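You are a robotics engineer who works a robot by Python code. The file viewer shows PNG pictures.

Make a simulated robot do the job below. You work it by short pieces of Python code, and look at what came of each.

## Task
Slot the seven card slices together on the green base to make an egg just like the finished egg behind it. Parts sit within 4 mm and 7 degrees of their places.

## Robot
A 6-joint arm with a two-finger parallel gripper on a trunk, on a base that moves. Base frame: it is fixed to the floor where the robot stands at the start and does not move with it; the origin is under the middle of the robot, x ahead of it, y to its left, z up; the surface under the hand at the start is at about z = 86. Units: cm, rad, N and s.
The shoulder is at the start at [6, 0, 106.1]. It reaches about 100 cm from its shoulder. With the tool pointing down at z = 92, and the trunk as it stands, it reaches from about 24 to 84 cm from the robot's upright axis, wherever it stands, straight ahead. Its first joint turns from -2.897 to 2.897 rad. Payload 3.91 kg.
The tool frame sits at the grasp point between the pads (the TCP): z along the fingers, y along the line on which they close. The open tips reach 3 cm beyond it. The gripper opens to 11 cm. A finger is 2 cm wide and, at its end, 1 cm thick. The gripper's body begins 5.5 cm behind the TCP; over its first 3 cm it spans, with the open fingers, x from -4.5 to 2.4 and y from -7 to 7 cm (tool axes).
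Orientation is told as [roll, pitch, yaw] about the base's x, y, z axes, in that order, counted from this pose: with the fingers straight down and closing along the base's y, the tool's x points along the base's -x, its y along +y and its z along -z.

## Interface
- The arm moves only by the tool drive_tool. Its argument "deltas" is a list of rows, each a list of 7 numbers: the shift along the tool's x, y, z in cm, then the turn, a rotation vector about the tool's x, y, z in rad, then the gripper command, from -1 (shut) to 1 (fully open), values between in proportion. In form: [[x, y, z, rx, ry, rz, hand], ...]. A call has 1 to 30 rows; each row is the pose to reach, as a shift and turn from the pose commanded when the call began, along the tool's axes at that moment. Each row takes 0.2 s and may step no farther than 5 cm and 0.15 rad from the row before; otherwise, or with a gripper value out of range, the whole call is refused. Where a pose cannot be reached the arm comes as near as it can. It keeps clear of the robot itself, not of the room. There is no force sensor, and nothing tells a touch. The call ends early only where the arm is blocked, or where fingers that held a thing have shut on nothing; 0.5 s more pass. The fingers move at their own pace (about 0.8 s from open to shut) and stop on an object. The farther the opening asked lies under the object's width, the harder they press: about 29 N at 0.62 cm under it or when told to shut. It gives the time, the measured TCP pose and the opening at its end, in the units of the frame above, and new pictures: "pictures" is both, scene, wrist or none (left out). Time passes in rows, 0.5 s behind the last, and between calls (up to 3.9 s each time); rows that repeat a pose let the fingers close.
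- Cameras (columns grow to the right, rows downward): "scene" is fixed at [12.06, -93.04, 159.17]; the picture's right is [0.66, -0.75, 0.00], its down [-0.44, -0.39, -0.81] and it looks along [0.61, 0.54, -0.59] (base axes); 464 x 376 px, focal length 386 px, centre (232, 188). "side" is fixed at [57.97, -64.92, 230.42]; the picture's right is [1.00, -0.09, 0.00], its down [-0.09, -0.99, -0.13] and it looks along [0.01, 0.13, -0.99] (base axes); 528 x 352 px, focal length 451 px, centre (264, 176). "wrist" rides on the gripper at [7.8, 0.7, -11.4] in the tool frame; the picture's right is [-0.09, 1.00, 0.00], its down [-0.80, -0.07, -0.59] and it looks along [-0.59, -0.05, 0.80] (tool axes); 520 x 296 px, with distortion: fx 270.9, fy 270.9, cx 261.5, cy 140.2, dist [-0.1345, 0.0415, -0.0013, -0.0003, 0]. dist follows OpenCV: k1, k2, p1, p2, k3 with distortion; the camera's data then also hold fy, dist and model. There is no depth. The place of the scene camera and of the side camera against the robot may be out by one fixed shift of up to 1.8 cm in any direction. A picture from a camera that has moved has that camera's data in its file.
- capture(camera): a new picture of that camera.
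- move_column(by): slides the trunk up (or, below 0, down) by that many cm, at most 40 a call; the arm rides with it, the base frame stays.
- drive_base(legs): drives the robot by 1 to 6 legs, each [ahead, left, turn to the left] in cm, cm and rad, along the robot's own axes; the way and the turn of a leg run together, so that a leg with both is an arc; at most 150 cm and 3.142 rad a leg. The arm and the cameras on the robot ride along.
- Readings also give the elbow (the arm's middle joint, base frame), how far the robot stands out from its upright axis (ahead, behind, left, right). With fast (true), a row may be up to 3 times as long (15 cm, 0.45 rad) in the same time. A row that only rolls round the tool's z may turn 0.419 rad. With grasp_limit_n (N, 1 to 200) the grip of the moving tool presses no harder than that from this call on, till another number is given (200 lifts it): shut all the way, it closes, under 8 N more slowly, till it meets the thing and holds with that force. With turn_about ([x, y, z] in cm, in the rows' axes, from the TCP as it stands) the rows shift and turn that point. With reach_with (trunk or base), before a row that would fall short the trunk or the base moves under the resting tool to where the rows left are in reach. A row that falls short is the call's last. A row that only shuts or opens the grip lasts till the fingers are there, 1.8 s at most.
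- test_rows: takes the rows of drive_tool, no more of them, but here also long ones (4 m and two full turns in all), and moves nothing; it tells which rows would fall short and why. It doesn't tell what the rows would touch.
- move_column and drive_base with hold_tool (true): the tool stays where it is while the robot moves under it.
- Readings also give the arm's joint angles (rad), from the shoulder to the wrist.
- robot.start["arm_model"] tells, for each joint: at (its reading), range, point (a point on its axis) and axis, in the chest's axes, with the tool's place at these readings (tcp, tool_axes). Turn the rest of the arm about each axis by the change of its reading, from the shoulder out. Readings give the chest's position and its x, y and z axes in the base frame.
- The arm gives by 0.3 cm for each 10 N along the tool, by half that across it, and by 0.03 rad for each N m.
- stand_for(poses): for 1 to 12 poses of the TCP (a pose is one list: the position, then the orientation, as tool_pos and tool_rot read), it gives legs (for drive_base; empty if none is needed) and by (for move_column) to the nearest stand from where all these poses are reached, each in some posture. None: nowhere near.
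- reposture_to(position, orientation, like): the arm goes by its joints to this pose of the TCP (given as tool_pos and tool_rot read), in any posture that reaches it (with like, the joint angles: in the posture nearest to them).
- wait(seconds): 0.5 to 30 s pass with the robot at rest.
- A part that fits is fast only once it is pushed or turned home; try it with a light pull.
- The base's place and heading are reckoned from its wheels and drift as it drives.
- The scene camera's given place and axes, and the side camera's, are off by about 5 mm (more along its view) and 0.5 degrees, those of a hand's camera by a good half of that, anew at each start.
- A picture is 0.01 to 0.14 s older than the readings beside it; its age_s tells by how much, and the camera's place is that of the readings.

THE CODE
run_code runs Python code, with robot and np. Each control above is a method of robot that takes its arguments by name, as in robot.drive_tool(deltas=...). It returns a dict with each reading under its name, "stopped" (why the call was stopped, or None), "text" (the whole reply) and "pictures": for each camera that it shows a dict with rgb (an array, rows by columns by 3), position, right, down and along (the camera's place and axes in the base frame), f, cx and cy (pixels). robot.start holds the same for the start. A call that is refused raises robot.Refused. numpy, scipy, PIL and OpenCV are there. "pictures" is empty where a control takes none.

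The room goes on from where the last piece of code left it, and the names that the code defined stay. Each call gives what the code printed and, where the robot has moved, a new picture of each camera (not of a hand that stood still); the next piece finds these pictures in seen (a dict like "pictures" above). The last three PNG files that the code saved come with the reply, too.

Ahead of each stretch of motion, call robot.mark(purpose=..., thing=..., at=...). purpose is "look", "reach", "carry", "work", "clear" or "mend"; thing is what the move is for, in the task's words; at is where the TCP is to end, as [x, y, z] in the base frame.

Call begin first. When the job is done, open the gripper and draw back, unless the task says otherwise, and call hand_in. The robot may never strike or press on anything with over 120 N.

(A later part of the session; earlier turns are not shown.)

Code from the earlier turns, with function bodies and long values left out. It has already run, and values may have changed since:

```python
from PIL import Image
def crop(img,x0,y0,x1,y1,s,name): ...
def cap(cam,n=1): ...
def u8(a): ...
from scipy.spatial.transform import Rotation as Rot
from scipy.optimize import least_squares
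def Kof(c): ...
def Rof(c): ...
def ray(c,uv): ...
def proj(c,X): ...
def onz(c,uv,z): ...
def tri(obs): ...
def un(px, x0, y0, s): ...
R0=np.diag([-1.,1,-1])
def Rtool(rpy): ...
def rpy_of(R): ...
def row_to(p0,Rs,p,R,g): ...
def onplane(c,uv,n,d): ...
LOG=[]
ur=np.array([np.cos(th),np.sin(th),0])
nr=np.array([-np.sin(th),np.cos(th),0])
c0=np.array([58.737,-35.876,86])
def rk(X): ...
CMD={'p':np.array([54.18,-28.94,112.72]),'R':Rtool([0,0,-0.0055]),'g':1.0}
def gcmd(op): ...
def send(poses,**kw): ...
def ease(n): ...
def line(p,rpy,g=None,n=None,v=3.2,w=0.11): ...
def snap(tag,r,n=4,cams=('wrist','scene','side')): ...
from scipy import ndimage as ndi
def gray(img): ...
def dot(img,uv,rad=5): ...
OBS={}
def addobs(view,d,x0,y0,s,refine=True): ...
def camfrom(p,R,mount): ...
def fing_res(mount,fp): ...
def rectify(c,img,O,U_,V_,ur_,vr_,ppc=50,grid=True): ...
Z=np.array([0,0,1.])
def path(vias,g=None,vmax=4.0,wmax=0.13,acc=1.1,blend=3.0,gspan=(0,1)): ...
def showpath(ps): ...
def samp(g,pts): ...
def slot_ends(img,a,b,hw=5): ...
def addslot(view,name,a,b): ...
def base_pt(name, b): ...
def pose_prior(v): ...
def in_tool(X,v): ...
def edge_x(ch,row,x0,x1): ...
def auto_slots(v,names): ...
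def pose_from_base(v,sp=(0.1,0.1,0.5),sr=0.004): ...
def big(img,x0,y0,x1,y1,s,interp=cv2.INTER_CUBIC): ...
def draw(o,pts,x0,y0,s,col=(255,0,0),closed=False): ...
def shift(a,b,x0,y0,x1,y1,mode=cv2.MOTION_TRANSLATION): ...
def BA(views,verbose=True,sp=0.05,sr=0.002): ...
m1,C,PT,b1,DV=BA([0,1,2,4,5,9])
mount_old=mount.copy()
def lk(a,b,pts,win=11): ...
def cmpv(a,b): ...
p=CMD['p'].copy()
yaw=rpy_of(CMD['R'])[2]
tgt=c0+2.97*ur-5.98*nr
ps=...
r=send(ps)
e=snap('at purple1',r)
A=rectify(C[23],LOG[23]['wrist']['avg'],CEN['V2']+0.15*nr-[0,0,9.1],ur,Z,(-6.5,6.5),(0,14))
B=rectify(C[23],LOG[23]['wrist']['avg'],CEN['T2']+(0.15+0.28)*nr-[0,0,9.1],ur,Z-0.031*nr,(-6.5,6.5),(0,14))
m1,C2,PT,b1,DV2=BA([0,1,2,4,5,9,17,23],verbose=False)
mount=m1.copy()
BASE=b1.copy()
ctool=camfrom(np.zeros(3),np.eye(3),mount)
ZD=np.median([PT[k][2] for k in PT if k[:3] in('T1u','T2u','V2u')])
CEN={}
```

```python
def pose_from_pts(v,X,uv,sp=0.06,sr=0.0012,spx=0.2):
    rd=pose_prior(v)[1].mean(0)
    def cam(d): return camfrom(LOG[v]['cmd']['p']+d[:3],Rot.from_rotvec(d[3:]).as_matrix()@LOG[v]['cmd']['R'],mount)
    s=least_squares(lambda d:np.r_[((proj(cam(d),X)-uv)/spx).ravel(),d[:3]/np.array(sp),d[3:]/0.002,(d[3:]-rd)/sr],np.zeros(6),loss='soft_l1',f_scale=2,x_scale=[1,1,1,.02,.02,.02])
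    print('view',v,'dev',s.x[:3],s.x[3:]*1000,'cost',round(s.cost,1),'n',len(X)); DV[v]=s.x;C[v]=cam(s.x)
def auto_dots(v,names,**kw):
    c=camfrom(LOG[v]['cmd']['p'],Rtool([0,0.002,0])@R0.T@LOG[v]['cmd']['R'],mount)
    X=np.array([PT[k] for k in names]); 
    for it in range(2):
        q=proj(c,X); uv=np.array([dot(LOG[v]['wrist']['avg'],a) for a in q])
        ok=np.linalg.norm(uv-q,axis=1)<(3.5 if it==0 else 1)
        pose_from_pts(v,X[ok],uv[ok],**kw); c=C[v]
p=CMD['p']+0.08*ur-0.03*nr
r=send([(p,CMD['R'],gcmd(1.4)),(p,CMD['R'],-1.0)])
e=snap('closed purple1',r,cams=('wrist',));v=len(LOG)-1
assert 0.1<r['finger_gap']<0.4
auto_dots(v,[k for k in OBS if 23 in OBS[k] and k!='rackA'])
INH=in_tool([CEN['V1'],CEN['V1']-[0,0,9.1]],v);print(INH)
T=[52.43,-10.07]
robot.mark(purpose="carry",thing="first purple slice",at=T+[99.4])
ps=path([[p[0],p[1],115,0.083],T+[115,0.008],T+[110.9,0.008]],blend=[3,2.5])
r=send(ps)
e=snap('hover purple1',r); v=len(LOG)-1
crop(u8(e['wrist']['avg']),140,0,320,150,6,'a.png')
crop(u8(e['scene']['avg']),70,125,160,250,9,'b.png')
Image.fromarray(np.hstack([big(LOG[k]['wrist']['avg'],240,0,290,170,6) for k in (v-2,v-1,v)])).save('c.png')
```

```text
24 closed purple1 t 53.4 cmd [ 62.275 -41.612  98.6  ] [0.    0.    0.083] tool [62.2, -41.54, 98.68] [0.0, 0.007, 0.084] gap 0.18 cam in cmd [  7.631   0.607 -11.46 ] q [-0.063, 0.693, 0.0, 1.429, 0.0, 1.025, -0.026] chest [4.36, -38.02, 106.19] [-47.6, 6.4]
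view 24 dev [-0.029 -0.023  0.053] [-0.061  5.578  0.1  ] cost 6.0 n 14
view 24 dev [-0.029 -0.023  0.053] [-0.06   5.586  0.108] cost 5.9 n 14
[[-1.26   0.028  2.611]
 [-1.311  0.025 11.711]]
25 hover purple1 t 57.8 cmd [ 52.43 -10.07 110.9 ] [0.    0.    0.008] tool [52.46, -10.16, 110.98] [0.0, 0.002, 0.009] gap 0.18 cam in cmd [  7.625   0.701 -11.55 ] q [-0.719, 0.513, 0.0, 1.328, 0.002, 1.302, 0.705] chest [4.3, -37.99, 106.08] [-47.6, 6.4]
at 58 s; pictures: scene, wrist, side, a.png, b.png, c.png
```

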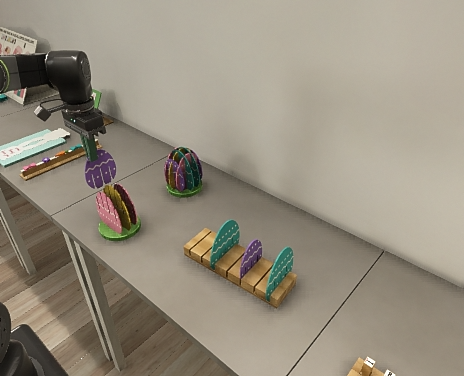

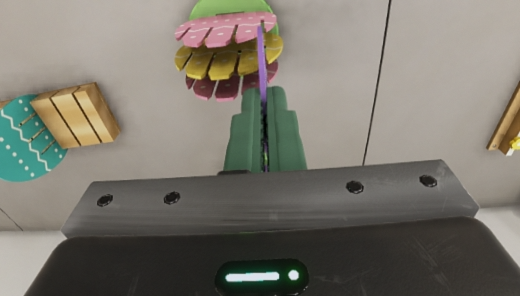

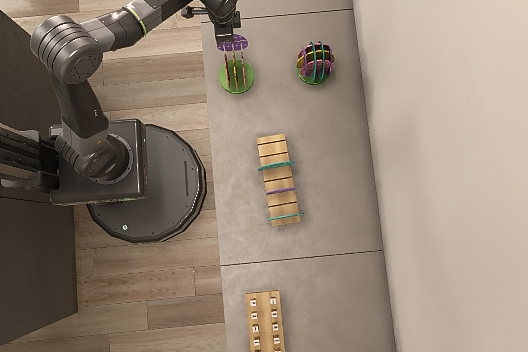

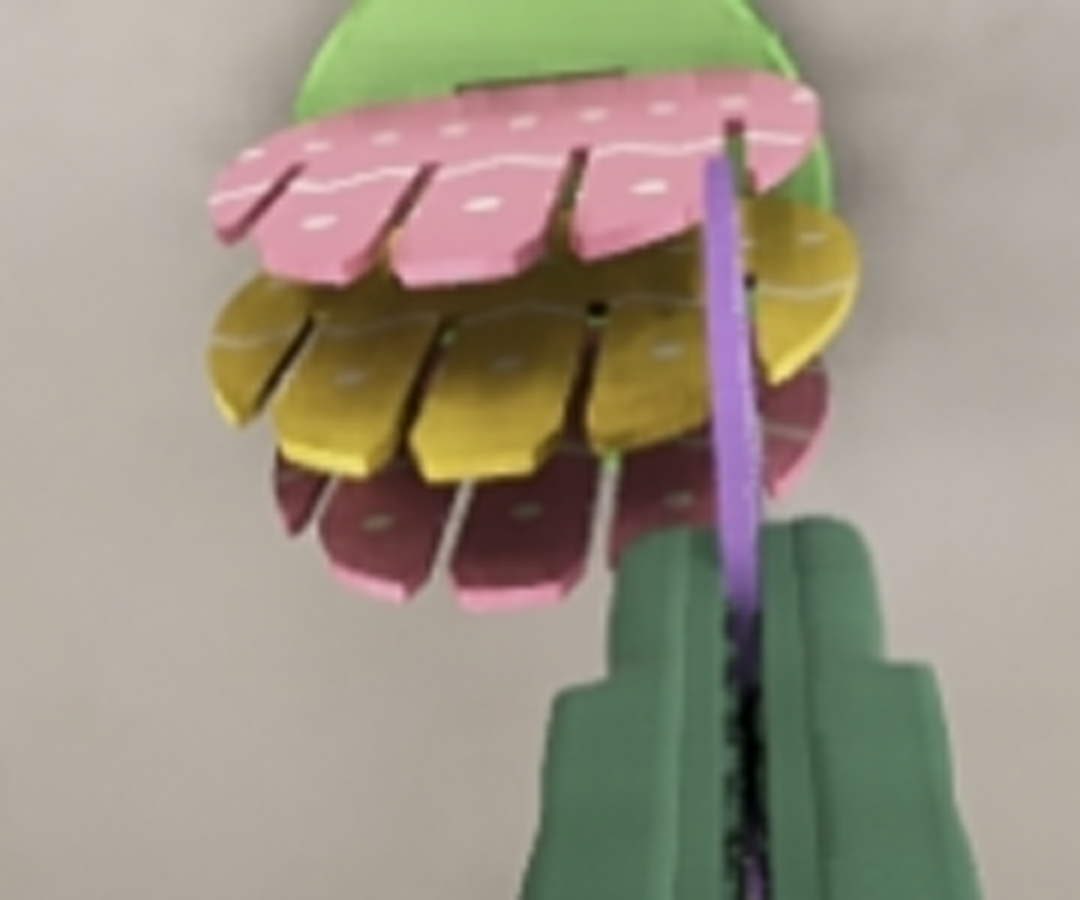

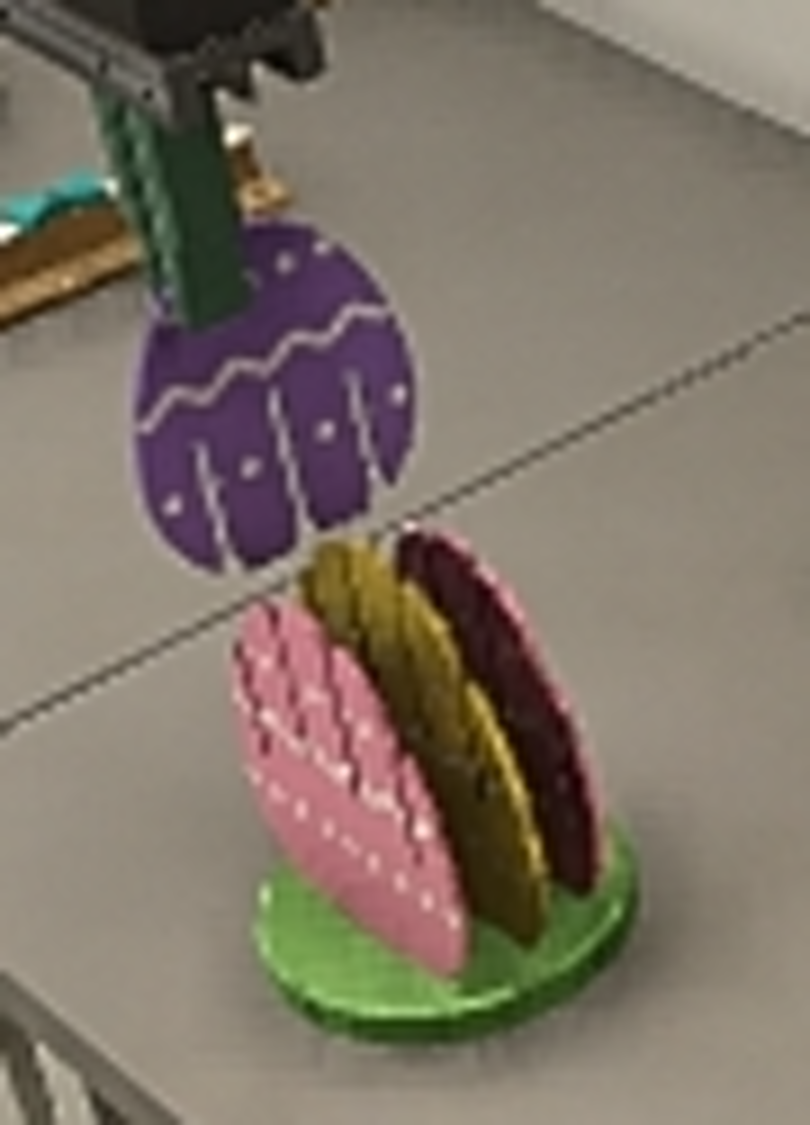

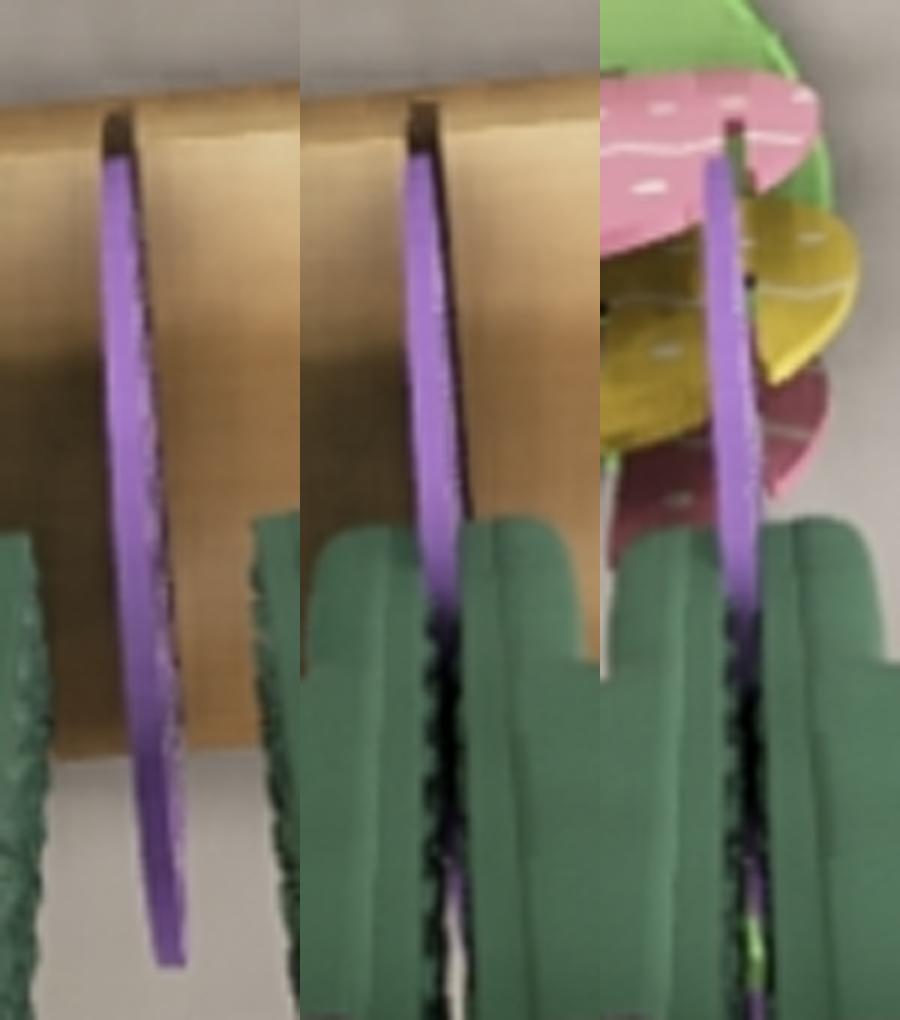

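```python
EGG=np.array([BASE[0],BASE[1],87.78,BASE[3]])
def egg_pt(loc,E=None):
    E=EGG if E is None else E
    return E[:3]+Rot.from_euler('z',E[3]).apply(loc)
ED={}
for i,a in zip((-1,0,1),'nmf'):
    for j in (-2,0,2): ED[f'E{a}u{j}']=np.array([i*2.6-0.16,j*1.3,9.1])
    for j in range(-4,5): ED[f'E{a}l{j}']=np.array([i*2.6-0.16,j*1.3,3.3])
for k in ED: PT[k]=egg_pt(ED[k])
addobs(25,{'Enu-2':[319,221],'Enu0':[482,205],'Enu2':[650,188],'Emu-2':[348,378],'Emu0':[504,364],'Emu2':[666,350],'Efu-2':[376,522],'Efu0':[526,510],'Efu2':[678,499],'Enl-3':[317,146],'Enl-2':[386,137],'Enl-1':[455,129],'Enl0':[524,122],'Enl1':[593,114],'Enl2':[663,108],'Enl3':[733,102]},140,0,6)
addobs(19,{'Efu-2':[183,327],'Efu0':[240,552],'Efu2':[292,748]},150,0,6)
addobs(22,{'Efu-2':[140,390],'Efu0':[204,624],'Efu2':[258,824],'Emu-2':[408,370]},150,0,6)
for v_ in (19,22,25):
    ks=[k for k in ED if v_ in OBS.get(k,{})]
    X=np.array([PT[k] for k in ks]);uv=np.array([OBS[k][v_] for k in ks])
    pose_from_pts(v_,X,uv)
    print((proj(C[v_],X)-uv).T)
def row_in_tool(v,j):
    for h in (10,0): print('h',h,in_tool([egg_pt([i*2.6,j,h]) for i in (-1,0,1)],v).ravel())
row_in_tool(25,3.9)
```

```text
far Enl-3 [192.417  23.917] [188.987  24.021]
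far Enl-1 [215.417  21.083] [212.348  23.373]
far Enl1 [238.417  18.583] [235.867  21.026]
far Emu-2 [217.583  61.25 ] [217.22   60.013]
view 19 dev [ 0.029  0.303 -0.026] [-2.921  2.34  -3.802] cost 12.6 n 3
[[ 0.102 -0.027 -0.099]
 [ 0.284 -0.054 -0.154]]
view 22 dev [-0.072  0.159  0.007] [ 0.377 -0.03   2.834] cost 6.5 n 4
[[-0.109 -0.169  0.084  0.377]
 [ 0.118 -0.047 -0.021 -0.003]]
view 25 dev [ 0.042 -0.013  0.091] [1.345 2.825 1.293] cost 129.0 n 16
[[-0.255 -0.247 -0.269  3.131 -0.342  2.592 -0.192  2.299 -0.235 -0.079  0.006 -0.295 -0.222  0.742  0.681  0.026]
 [-0.118 -0.004  0.167 -0.326 -0.098 -2.176  0.156 -2.152  0.254 -0.032  0.255  0.293 -0.115  0.372  0.187 -0.029]]
h 10 [ 1.342 -0.011 13.215 -1.258 -0.014 13.207 -3.858 -0.016 13.2  ]
h 0 [ 1.314 -0.025 23.215 -1.286 -0.027 23.207 -3.886 -0.029 23.2  ]
at 58 s; pictures: none, as the robot has not moved
```

```python
for k in ('Enl-3','Enl-1','Enl1'): OBS.pop(k)
OBS['Emu-2'].pop(22)
def BA2(views,sp=0.06,sr=0.002):
    # structured fit: rack slices are planar dot grids, egg is one rigid model
    SL={'P2':(1,4,2),'Y':(1,4,2),'T1':(3,4,1),'T2':(3,4,1),'V1':(2,3,1),'V2':(2,3,1)}
    keys=list(SL)
    def parse(k):
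        import re
        m=re.match(r'(P2|Y|T1|T2|V1|V2|U1|W1)([ul])(\d)',k)
        if not m: return None
        s,row,i=m.groups(); side=-1 if s in('U1','W1') else 1; s={'U1':'T1','W1':'V1'}.get(s,s)
        j=(int(i)-SL[s][0])*SL[s][2] if row=='u' else int(i)-SL[s][1]
        return keys.index(s),j,0 if row=='u' else -1,side
    rn=[k for k in OBS if parse(k)];pr=np.array([parse(k) for k in rn])
    en=[k for k in OBS if k in ED];el=np.array([ED[k] for k in en]); sn=[k for k in OBS if k[0]=='S']
    alln=rn+en+sn; nv=len(views)
    per={v:[i for i,k in enumerate(alln) if v in OBS[k]] for v in views}
    uvs={v:np.array([OBS[alln[i]][v] for i in per[v]]) for v in views}
    sg={v:np.array([0.5 if alln[i][0]=='S' else 0.35 if alln[i][:2]=='Ef' else 0.15 for i in per[v]])[:,None] for v in views}
    rd=np.array([pose_prior(v)[1].mean(0) for v in views])
    def unpack(x): return x[:6],x[6:9],x[9:13],x[13:18],x[18:48].reshape(6,5),x[48:].reshape(nv,6)
    def pts(E,g,S):
        s=S[pr[:,0]]; u=pr[:,1]*g[0]; h=pr[:,2]*g[1]
        X=c0+(s[:,0]+u)[:,None]*ur+(s[:,1]+0.16*pr[:,3]+s[:,3]*u+s[:,4]*h)[:,None]*nr+(s[:,2]+h)[:,None]*Z
        l=el*[g[0]/1.3,g[0]/1.3,0]; l[:,2]=np.where(el[:,2]>5,g[2]+g[1],g[2])
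        b=np.r_[E,2*g[0],g[3],g[4]]
        return np.r_[X,egg_pt(l,E),[base_pt(k,b) for k in sn]]
    def cams(m,dv): return {v:camfrom(LOG[v]['cmd']['p']+dv[i,:3],Rot.from_rotvec(dv[i,3:]).as_matrix()@LOG[v]['cmd']['R'],m) for i,v in enumerate(views)}
    def f(x):
        m,fp,E,g,S,dv=unpack(x);Cc=cams(m,dv);XX=pts(E,g,S)
        res=[m[:3]/0.2,m[3:]/0.004,fing_res(m,fp),(dv[:,:3]/sp).ravel(),(dv[:,3:]/sr).ravel(),((dv[:,3:]-rd)/0.0012).ravel(),S[:,3]/0.01,S[:,4]/0.05,[(g[2]-3.33)/0.08]]
        for v in views: res.append(((proj(Cc[v],XX[per[v]])-uvs[v])/sg[v]).ravel())
        return np.concatenate(res)
    S=np.array([[4.3,-21.7,11.2,0,0],[4.25,-13.7,11.2,0,0],[4.28,-10.3,10,0,0],[4.36,-26.3,10,0,0],[4.26,-6,10,0,0],[4.3,-18,10,0,0]])
    s=least_squares(f,np.r_[mount,1,3,0,EGG,1.3,5.8,3.3,4.9,3.5,S.ravel(),np.zeros(6*nv)],x_scale='jac',loss='soft_l1',f_scale=2,max_nfev=25)
    m,fp,E,g,S,dv=unpack(s.x); sd_=np.sqrt(np.diag(np.linalg.inv(s.jac.T@s.jac)))
    print('cost',s.cost,len(s.fun),'mount',m[:3],m[3:]*1000,'sd',sd_[:3],sd_[3:6]*1000,'fp',fp);print('egg',E,sd_[9:13],'g',g,sd_[13:18]);print(keys);print(S); print(np.c_[views,dv[:,:3],dv[:,3:]*1000])
    return m,cams(m,dv),dict(zip(alln,pts(E,g,S))),E,g,dict(zip(keys,S)),dict(zip(views,dv))
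m2,C2,PT2,E2,G2,SS,DV2=BA2([0,1,2,4,5,9,11,17,19,22,23,25])
DVo=dict(DV);DV.update(DV2)
for h in (10,0): print('h',h,in_tool([egg_pt([i*2*G2[0],3*G2[0],h],E2) for i in (-1,0,1)],25).ravel())
cen=lambda k: c0+SS[k][0]*ur+SS[k][1]*nr+SS[k][2]*Z
print(in_tool([cen('V1'),cen('V1')-[0,0,9.1]],23))
ct2=camfrom(np.zeros(3),np.eye(3),m2);ct1=camfrom(np.zeros(3),np.eye(3),mount_old)
print(proj(ct2,[0,0.15,13.5]),proj(ct1,[0,0.15,13.5]),proj(ctool,[0,0.15,13.5]))
```

```text
cost 94.71922565752857 448 mount [ 0.039 -0.239  0.05 ] [-2.977 -0.438 -3.704] sd [0.027 0.026 0.066] [1.257 0.726 1.346] fp [0.954 2.997 0.067]
egg [ 53.774 -14.04   87.519   0.004] [0.029 0.04  0.109 0.002] g [1.302 5.82  3.356 4.867 3.475] [0.003 0.016 0.072 0.046 0.039]
['P2', 'Y', 'T1', 'T2', 'V1', 'V2']
[[  4.368 -21.723  11.123   0.002   0.031]
 [  4.334 -13.712  11.144   0.001   0.031]
 [  4.33  -10.288   9.983   0.002  -0.027]
 [  4.39  -26.311   9.964   0.001  -0.028]
 [  4.312  -6.014   9.986   0.004  -0.   ]
 [  4.345 -18.02    9.975   0.001   0.   ]]
[[ 0.     0.022  0.112 -0.02   0.07   0.12  -0.038]
 [ 1.     0.064 -0.01   0.019 -0.033 -0.285 -1.202]
 [ 2.     0.046 -0.054  0.035 -0.338  2.547  0.221]
 [ 4.     0.013 -0.074 -0.012  1.481  2.931 -0.005]
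 [ 5.    -0.002  0.021  0.015  0.714  1.864 -0.433]
 [ 9.    -0.026 -0.021 -0.041 -4.286  1.57   2.447]
 [11.    -0.038  0.     0.003 -1.711  1.014 -2.421]
 [17.    -0.013 -0.014 -0.027  0.661  1.254 -1.098]
 [19.     0.032  0.121 -0.01  -2.916  2.305 -3.821]
 [22.    -0.054  0.006 -0.034  0.361 -0.045  2.273]
 [23.    -0.068  0.028  0.045  0.846  3.39  -0.076]
 [25.     0.019 -0.075  0.029  0.457  2.45   0.75 ]]
h 10 [ 1.262  0.005 13.413 -1.342 -0.008 13.406 -3.945 -0.02  13.4  ]
h 0 [ 1.237 -0.    23.413 -1.366 -0.012 23.406 -3.969 -0.025 23.4  ]
[[-1.416 -0.07   2.654]
 [-1.446 -0.08  11.754]]
[[264.904  47.171]] [[264.978  47.589]] [[264.954  47.558]]
at 58 s; pictures: none, as the robot has not moved
```

```python
mount=m2.copy();EGG=E2.copy();C.update(C2);PT.update(PT2);ctool=ct2
for k in ED: PT[k]=egg_pt([ED[k][0],ED[k][1],G2[2]+(G2[1] if ED[k][2]>5 else 0)])
T=[52.41,-10.08];R_=Rtool([0,0,0.007])
robot.mark(purpose="work",thing="first purple slice into the uprights' slots",at=T+[99.4])
r=send([(np.array(T+[z]),R_,-1.0) for z in (110.6,110.0,109.3,108.6,107.8,106.8,105.7,104.6,103.9,103.6)])
e=snap('half purple1',r); v=len(LOG)-1
crop(u8(e['wrist']['avg']),100,0,320,180,5,'a.png')
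crop(u8(e['scene']['avg']),70,140,160,250,9,'b.png')
auto_dots(v,['Enu-2','Enu0','Enu2','Emu-2','Emu0','Efu-2','Efu0','Enl-2','Enl0','Enl2'])
row_in_tool(v,3.9)
```

```text
26 half purple1 t 60.3 cmd [ 52.41 -10.08 103.6 ] [0.    0.    0.007] tool [52.42, -10.21, 103.68] [0.0, 0.002, 0.009] gap 0.18 cam in cmd [  7.615   0.673 -11.44 ] q [-0.719, 0.595, 0.0, 1.431, 0.002, 1.119, 0.705] chest [4.3, -37.99, 106.08] [-47.6, 6.4]
view 26 dev [ 0.042  0.014 -0.038] [0.373 2.706 0.658] cost 22.9 n 9
view 26 dev [ 0.04   0.024 -0.014] [0.206 2.9   0.776] cost 8.8 n 8
h 10 [ 1.275 -0.086  6.071 -1.325 -0.096  6.063 -3.925 -0.105  6.055]
h 0 [ 1.246 -0.088 16.071 -1.354 -0.098 16.063 -3.954 -0.107 16.055]
at 60 s; pictures: scene, wrist, side, a.png, b.png
```

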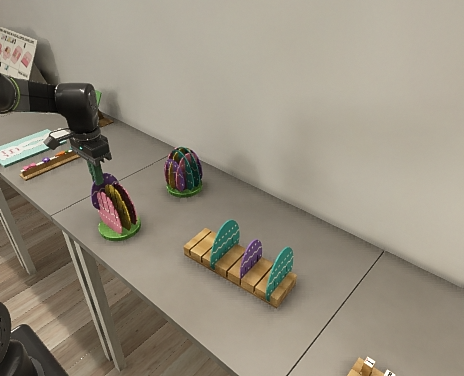

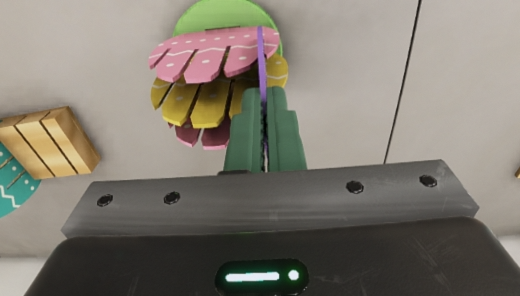

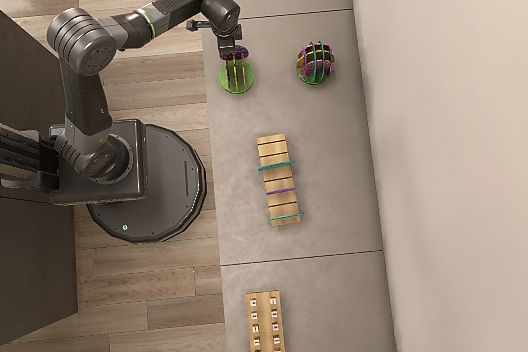

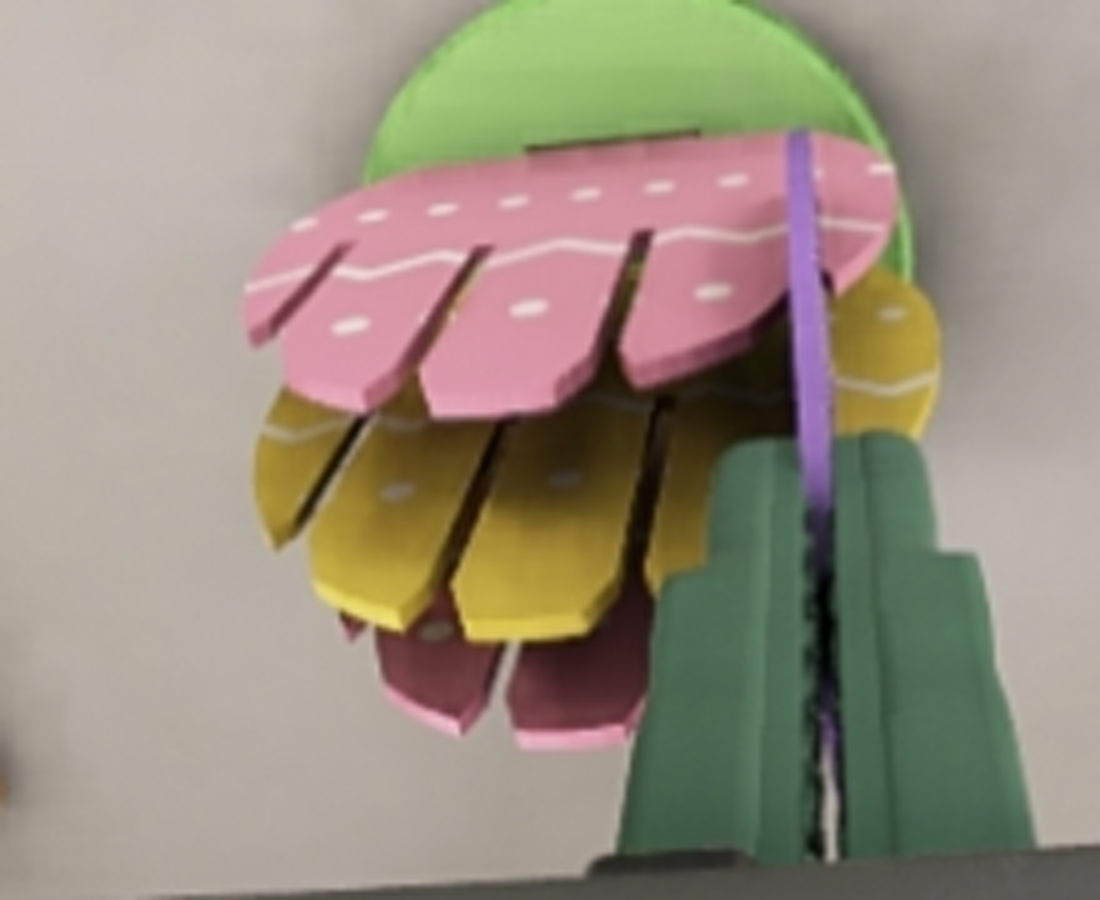

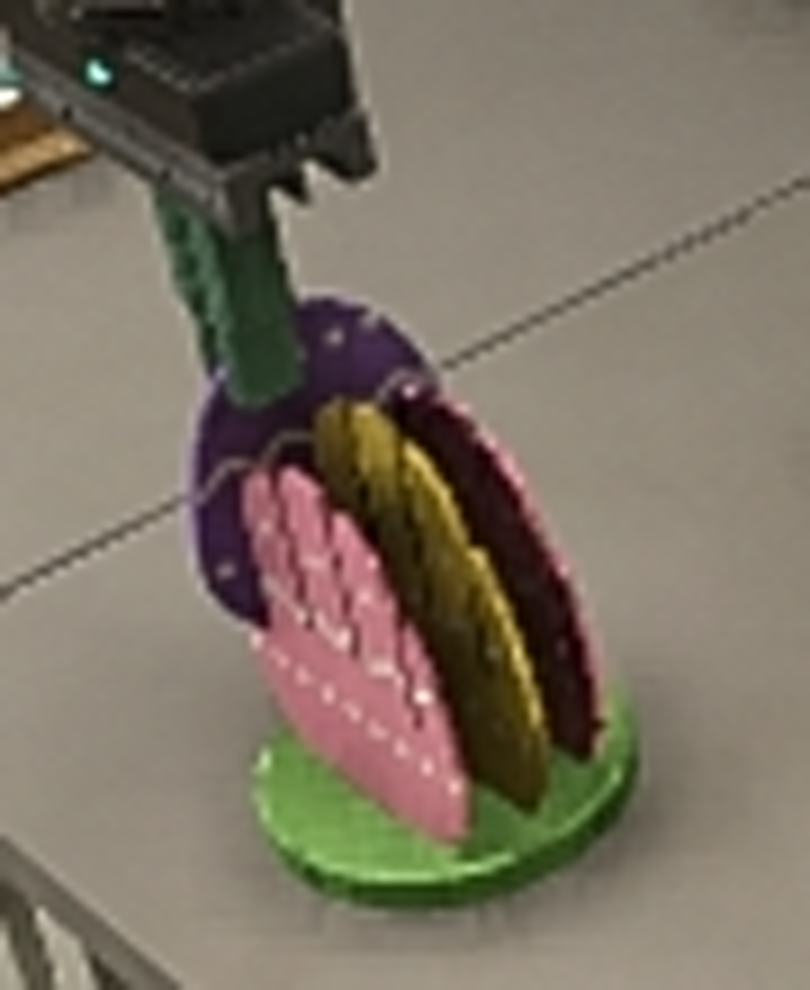

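```python
T=[52.42,-10.14]
r=send([(np.array(T+[z]),R_,-1.0) for z in (103.3,102.7,102.0,101.2,100.4,99.8,99.35,99.05,98.95)])
e=snap('in purple1',r); v=len(LOG)-1
crop(u8(e['wrist']['avg']),100,0,320,180,5,'a.png')
crop(u8(e['scene']['avg']),70,140,160,250,9,'b.png')
def auto_dots(v,names,dz=0,**kw):
    c=camfrom(LOG[v]['cmd']['p']+[0,0,dz],Rtool([0,0.002,0])@R0.T@LOG[v]['cmd']['R'],mount)
    X=np.array([PT[k] for k in names]); 
    for it in range(2):
        q=proj(c,X); uv=np.array([dot2(LOG[v]['wrist']['avg'],a) for a in q])
        ok=np.linalg.norm(uv-q,axis=1)<(3.5 if it==0 else 1)
        pose_from_pts(v,X[ok],uv[ok],**kw); c=C[v]
def dot2(img,uv,rad=9):
    g=img[...,2]*0.3+gray(img)*0.7; x,y=int(round(uv[0])),int(round(uv[1]))
    if not(0<x<519 and 0<y<295): return np.array([-99.,-99])
    y0,y1,x0,x1=max(0,y-rad),y+rad+1,max(0,x-rad),x+rad+1
    p=(g-ndi.grey_opening(g,size=(11,11)))[y0:y1,x0:x1]
    yy,xx=np.mgrid[y0:y0+p.shape[0],x0:x0+p.shape[1]]
    near=(np.hypot(xx-uv[0],yy-uv[1])<2.5)
    m=p[near].max(); lab,_=ndi.label(p>0.5*m)
    k=lab[near][np.argmax(p[near])]
    w=np.where(lab==k,p-0.5*m,0)
    return np.array([(w*xx).sum()/w.sum(),(w*yy).sum()/w.sum()])
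EN=['Enu-2','Enu0','Enu2','Emu-2','Emu0','Enl-3','Enl-2','Enl-1','Enl0','Enl1','Enl2']
auto_dots(v,EN,dz=r['tool_pos'][2]-CMD['p'][2]-0.05,sp=(0.08,0.08,0.6))
row_in_tool(v,3.9)
```

```text
27 in purple1 t 62.2 cmd [ 52.42 -10.14  98.95] [0.    0.    0.007] tool [52.28, -10.35, 99.49] [0.001, 0.002, 0.009] gap 0.18 cam in cmd [  7.866   0.615 -11.96 ] q [-0.719, 0.653, 0.0, 1.477, 0.005, 1.014, 0.702] chest [4.31, -37.98, 106.16] [-47.6, 6.4]
view 27 dev [-0.147  0.02   0.486] [1.92  3.135 0.402] cost 18.2 n 11
view 27 dev [-0.147  0.02   0.486] [1.926 3.145 0.396] cost 18.4 n 11
h 10 [ 1.109 -0.026  1.92  -1.49  -0.034  1.912 -4.09  -0.043  1.904]
h 0 [ 1.078 -0.045 11.92  -1.522 -0.054 11.912 -4.122 -0.063 11.904]
at 62 s; pictures: scene, wrist, side, a.png, b.png
```

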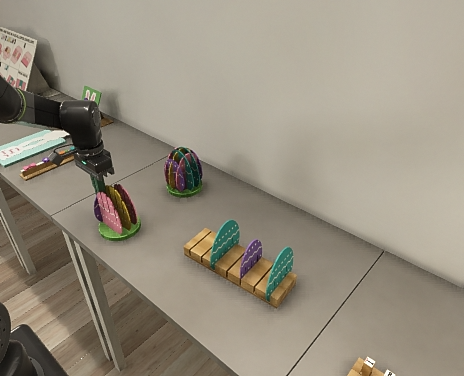

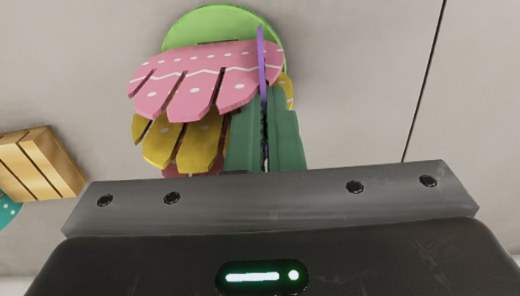

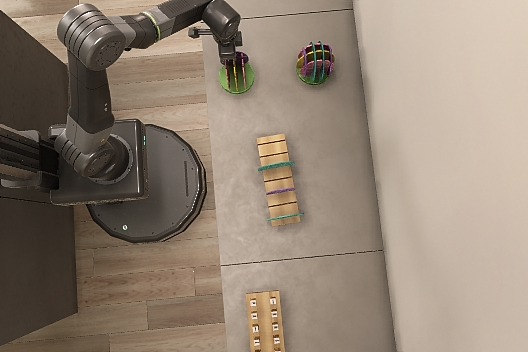

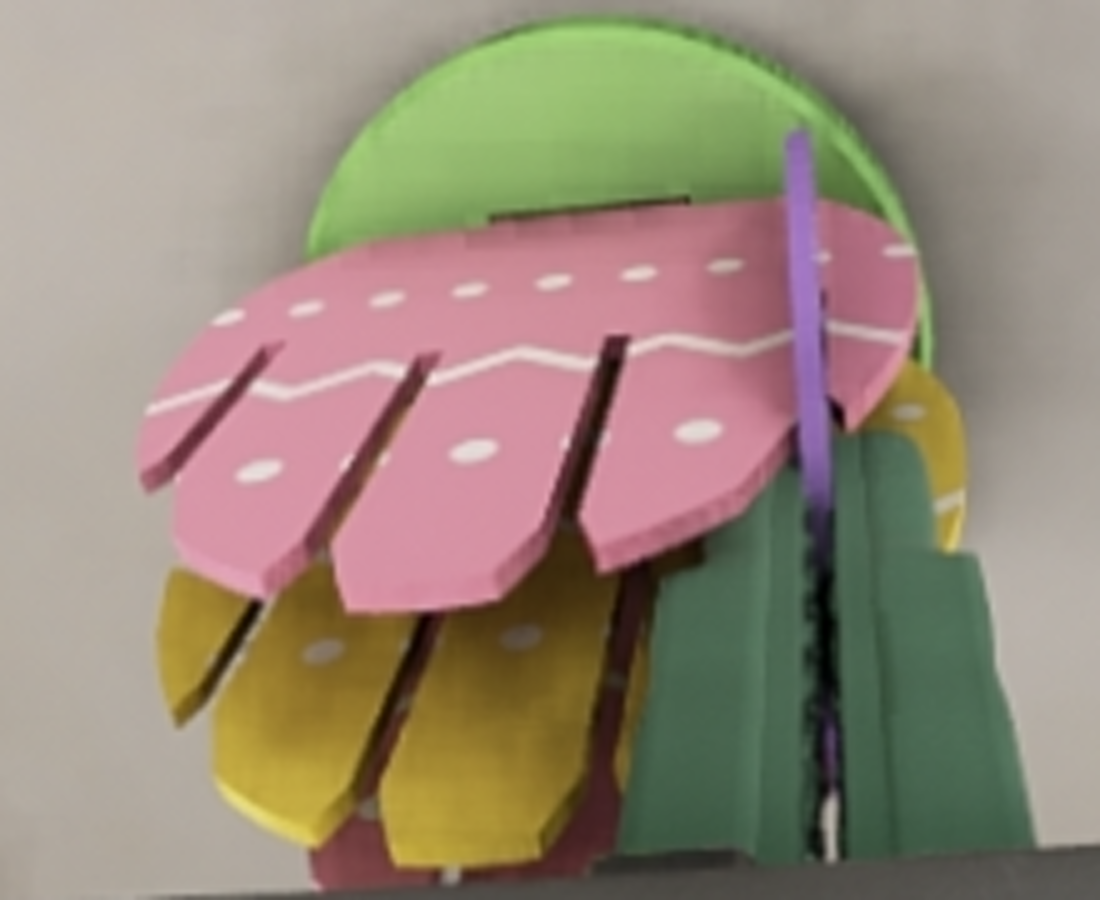

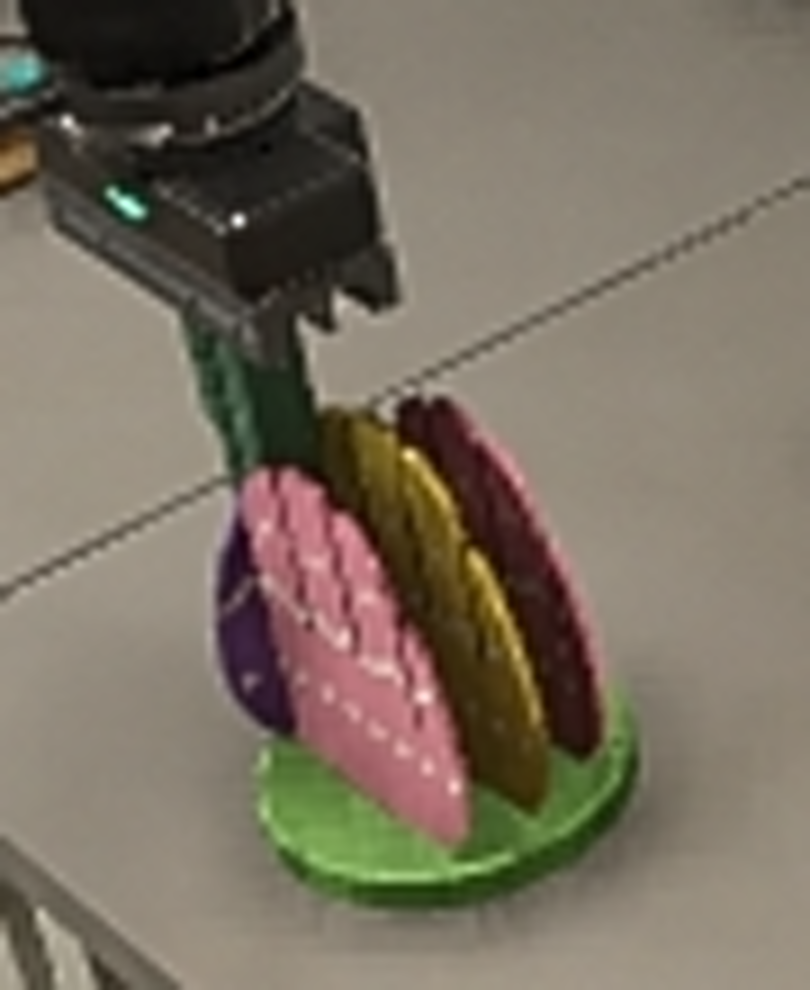

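```python
robot.mark(purpose="work",thing="first purple slice, light pull",at=[52.42,-10.15,99.5])
r=send(line([52.42,-10.15,99.5],[0,0,0.007],n=3))
e=snap('pull purple1',r); v=len(LOG)-1
auto_dots(v,EN,sp=(0.08,0.08,0.3));row_in_tool(v,3.9)
X=np.array([PT[k] for k in EN]);q=proj(C[v],X);print((np.array([dot2(e['wrist']['avg'],a) for a in q])-q).T)
crop(u8(e['wrist']['avg']),100,0,320,180,5,'a.png')
```

```text
28 pull purple1 t 63.1 cmd [ 52.42 -10.15  99.5 ] [0.    0.    0.007] tool [52.48, -10.3, 99.46] [0.0, 0.002, 0.009] gap 0.18 cam in cmd [  7.766   0.614 -11.36 ] q [-0.717, 0.649, 0.0, 1.478, 0.003, 1.016, 0.702] chest [4.35, -37.92, 106.06] [-47.6, 6.4]
view 28 dev [-0.122  0.007 -0.08 ] [1.189 1.924 0.941] cost 15.2 n 9
view 28 dev [-0.122  0.007 -0.081] [1.188 1.915 0.946] cost 15.0 n 9
h 10 [ 1.137 -0.     1.902 -1.463 -0.01   1.897 -4.063 -0.02   1.892]
h 0 [ 1.118 -0.012 11.902 -1.482 -0.022 11.897 -4.082 -0.032 11.892]
[[-0.441 -0.545 -0.495  0.025  0.464 -0.097  0.082 -0.011 -0.108  0.105  0.008]
 [ 0.866  0.991  1.035 -0.331 -0.299 -0.001 -0.094 -0.011  0.111  0.011  0.152]]
at 63 s; pictures: scene, wrist, side, a.png
```

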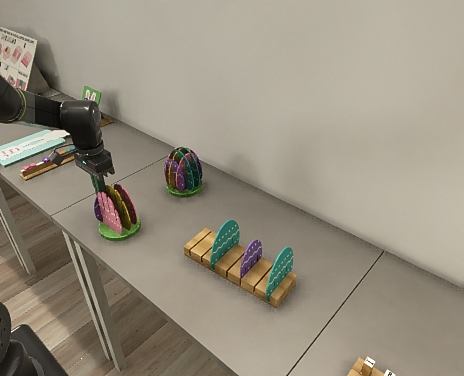

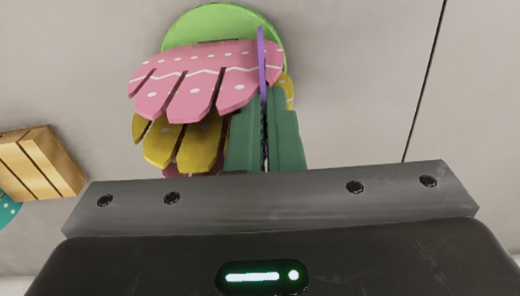

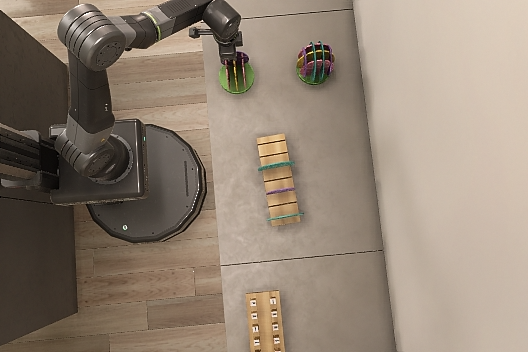

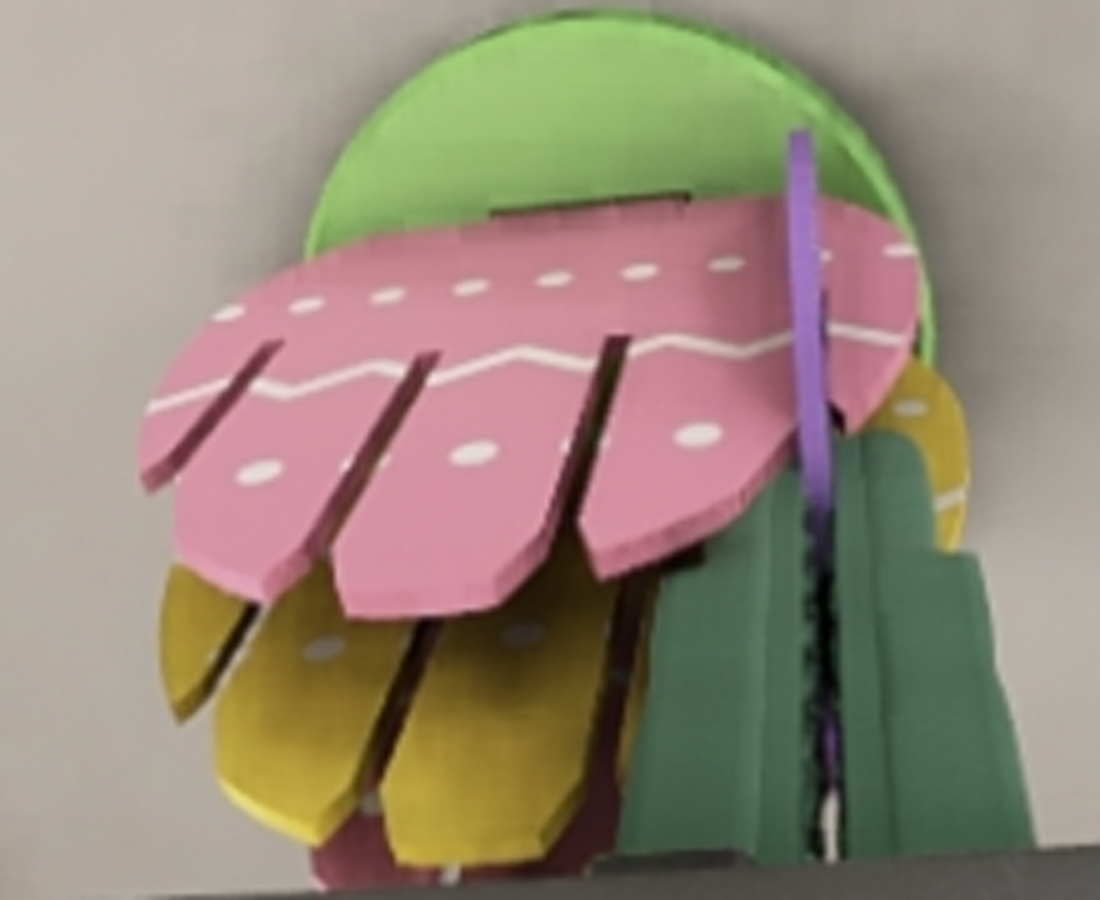

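```python
robot.mark(purpose="clear",thing="first purple slice",at=[52.48,-10.15,108.0])
r=send([(CMD['p'],CMD['R'],gcmd(1.3))])
e=snap('released purple1',r); v=len(LOG)-1
auto_dots(v,EN,sp=(0.1,0.1,0.3));row_in_tool(v,3.9)
X=np.array([PT[k] for k in EN]);q=proj(C[v],X);print((np.array([dot2(e['wrist']['avg'],a) for a in q])-q).T)
crop(u8(e['wrist']['avg']),100,0,320,180,5,'a.png')
```

```text
29 released purple1 t 64.1 cmd [ 52.42 -10.15  99.5 ] [0.    0.    0.007] tool [52.49, -10.26, 99.49] [0.0, 0.002, 0.009] gap 1.29 cam in cmd [  7.756   0.664 -11.39 ] q [-0.719, 0.651, 0.0, 1.477, 0.003, 1.018, 0.703] chest [4.34, -37.93, 106.07] [-47.6, 6.4]
view 29 dev [-0.065  0.005 -0.039] [0.699 2.846 1.34 ] cost 9.4 n 11
view 29 dev [-0.065  0.005 -0.04 ] [0.7   2.847 1.337] cost 9.5 n 11
h 10 [ 1.192  0.004  1.944 -1.408 -0.007  1.937 -4.008 -0.018  1.93 ]
h 0 [ 1.163 -0.003 11.944 -1.436 -0.014 11.937 -4.036 -0.026 11.929]
[[ 0.011  0.077  0.108 -0.896  0.091  0.027 -0.03  -0.061  0.039  0.163 -0.057]
 [ 0.113 -0.007 -0.071 -0.125 -0.208  0.117  0.104  0.096  0.05  -0.076  0.073]]
at 64 s; pictures: scene, wrist, side, a.png
```

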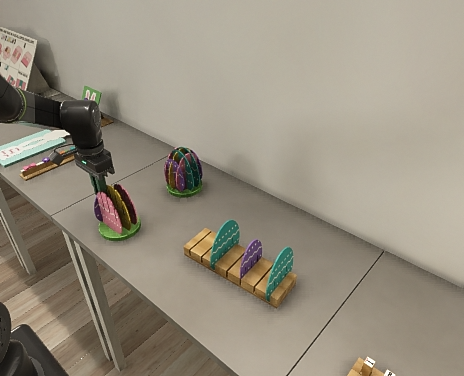

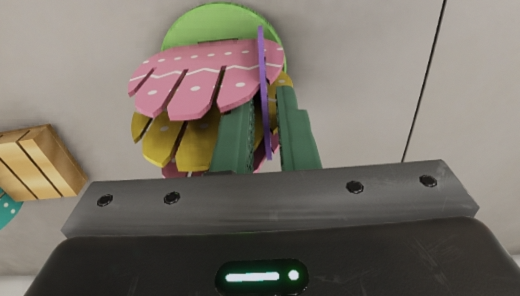

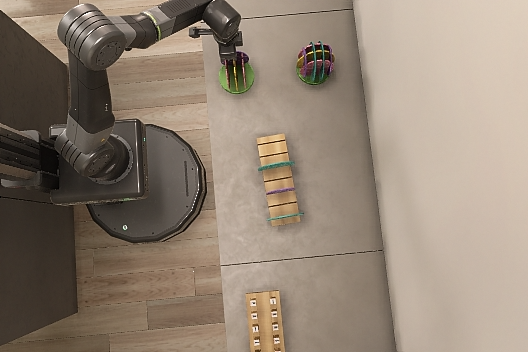

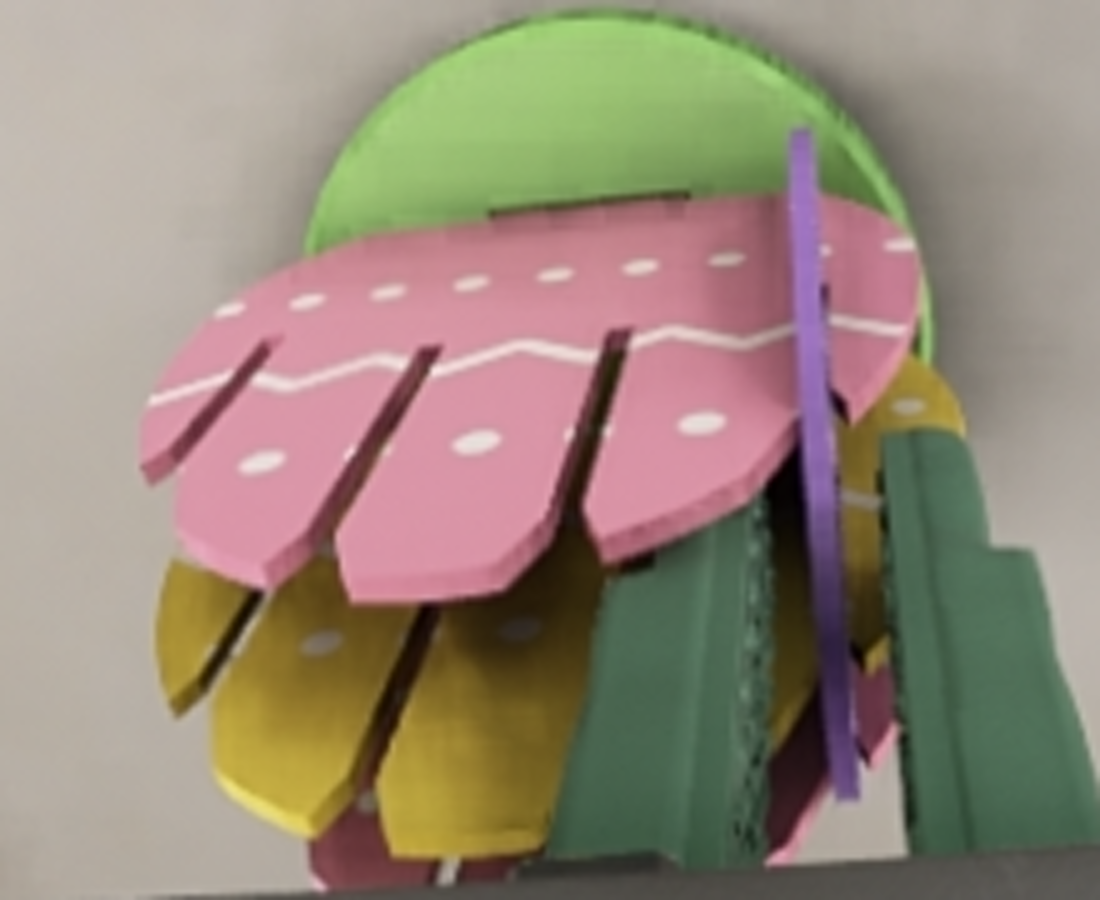

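```python
def depart(tgt,g,ztop=108.5,dx=0.05):
    p=CMD['p'].copy(); yaw=rpy_of(CMD['R'])[2]
    ps=path([[p[0],p[1],ztop+1.5,yaw],[tgt[0],tgt[1],ztop-1,0.084],[tgt[0],tgt[1],tgt[2],0.084]],g=g,blend=[2.0,2.0],gspan=(0.3,0.6),acc=0.8)
    out=[]
    for i,(q,R,gg) in enumerate(ps):
        out.append((q+[dx*(1 if i<6 else 0),0,0],R,gg))
    return out
tgt=c0+3.10*ur-18.02*nr; tgt[2]=98.6
robot.mark(purpose="reach",thing="second purple slice",at=[float(x) for x in tgt])
ps=depart(tgt,gcmd(2.0));showpath(ps)
r=send(ps)
e=snap('at purple2',r);v=len(LOG)-1
crop(u8(e['wrist']['avg']),60,0,460,190,4,'a.png')
crop(u8(e['scene']['avg']),85,175,155,250,13,'b.png')
RN=[f'T2u{i}' for i in range(6)]+[f'U1u{i}' for i in range(6)]+['T2l0','T2l1']
auto_dots(v,RN)
print(in_tool([cen('V2'),cen('V2')-[0,0,9.1]],v))
```

```text
[ 52.47  -10.15   99.885] [0.    0.    0.007] -0.76
[ 52.47 -10.15 101.04] [0.    0.    0.007] -0.76
[ 52.47  -10.15  102.966] [0.    0.    0.007] -0.76
[ 52.47  -10.15  105.662] [0.    0.    0.007] -0.76
[ 52.546 -10.453 109.063] [0.    0.    0.008] -0.76
[ 53.447 -14.042 109.776] [0.    0.    0.014] -0.76
[ 54.351 -17.843 109.557] [0.    0.    0.021] -0.76
[ 55.305 -21.643 109.338] [0.    0.    0.027] -0.75
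[ 56.259 -25.444 109.12 ] [0.    0.    0.034] -0.72
[ 57.213 -29.245 108.901] [0.    0.    0.041] -0.69
[ 58.167 -33.046 108.682] [0.    0.    0.048] -0.67
[ 59.121 -36.847 108.463] [0.    0.    0.054] -0.64
[ 60.075 -40.647 108.244] [0.    0.    0.061] -0.64
[ 61.029 -44.448 108.026] [0.    0.    0.068] -0.64
[ 61.983 -48.249 107.807] [0.    0.    0.075] -0.64
[ 62.935 -52.042 107.551] [0.    0.    0.081] -0.64
[ 63.319 -53.572 104.762] [0.    0.    0.084] -0.64
[ 63.32  -53.577 102.066] [0.    0.    0.084] -0.64
[ 63.32  -53.577 100.14 ] [0.    0.    0.084] -0.64
[ 63.32  -53.577  98.985] [0.    0.    0.084] -0.64
[ 63.32  -53.577  98.6  ] [0.    0.    0.084] -0.64
30 at purple2 t 69.3 cmd [ 63.32  -53.577  98.6  ] [0.    0.    0.084] tool [63.11, -53.72, 98.61] [-0.004, 0.001, 0.085] gap 1.98 cam in cmd [  7.724   0.758 -11.38 ] q [0.161, 0.747, 0.0, 1.332, -0.003, 1.061, -0.25] chest [4.35, -38.25, 106.08] [-47.6, 6.4]
code43:24: RuntimeWarning: invalid value encountered in scalar divide
  return np.array([(w*xx).sum()/w.sum(),(w*yy).sum()/w.sum()])
view 30 dev [-0.101 -0.087  0.072] [-2.944  0.179  2.663] cost 7.2 n 8
view 30 dev [-0.101 -0.087  0.072] [-2.945  0.175  2.674] cost 7.3 n 8
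[[-1.354  0.081  2.696]
 [-1.358  0.108 11.796]]
at 69 s; pictures: scene, wrist, side, a.png, b.png
```

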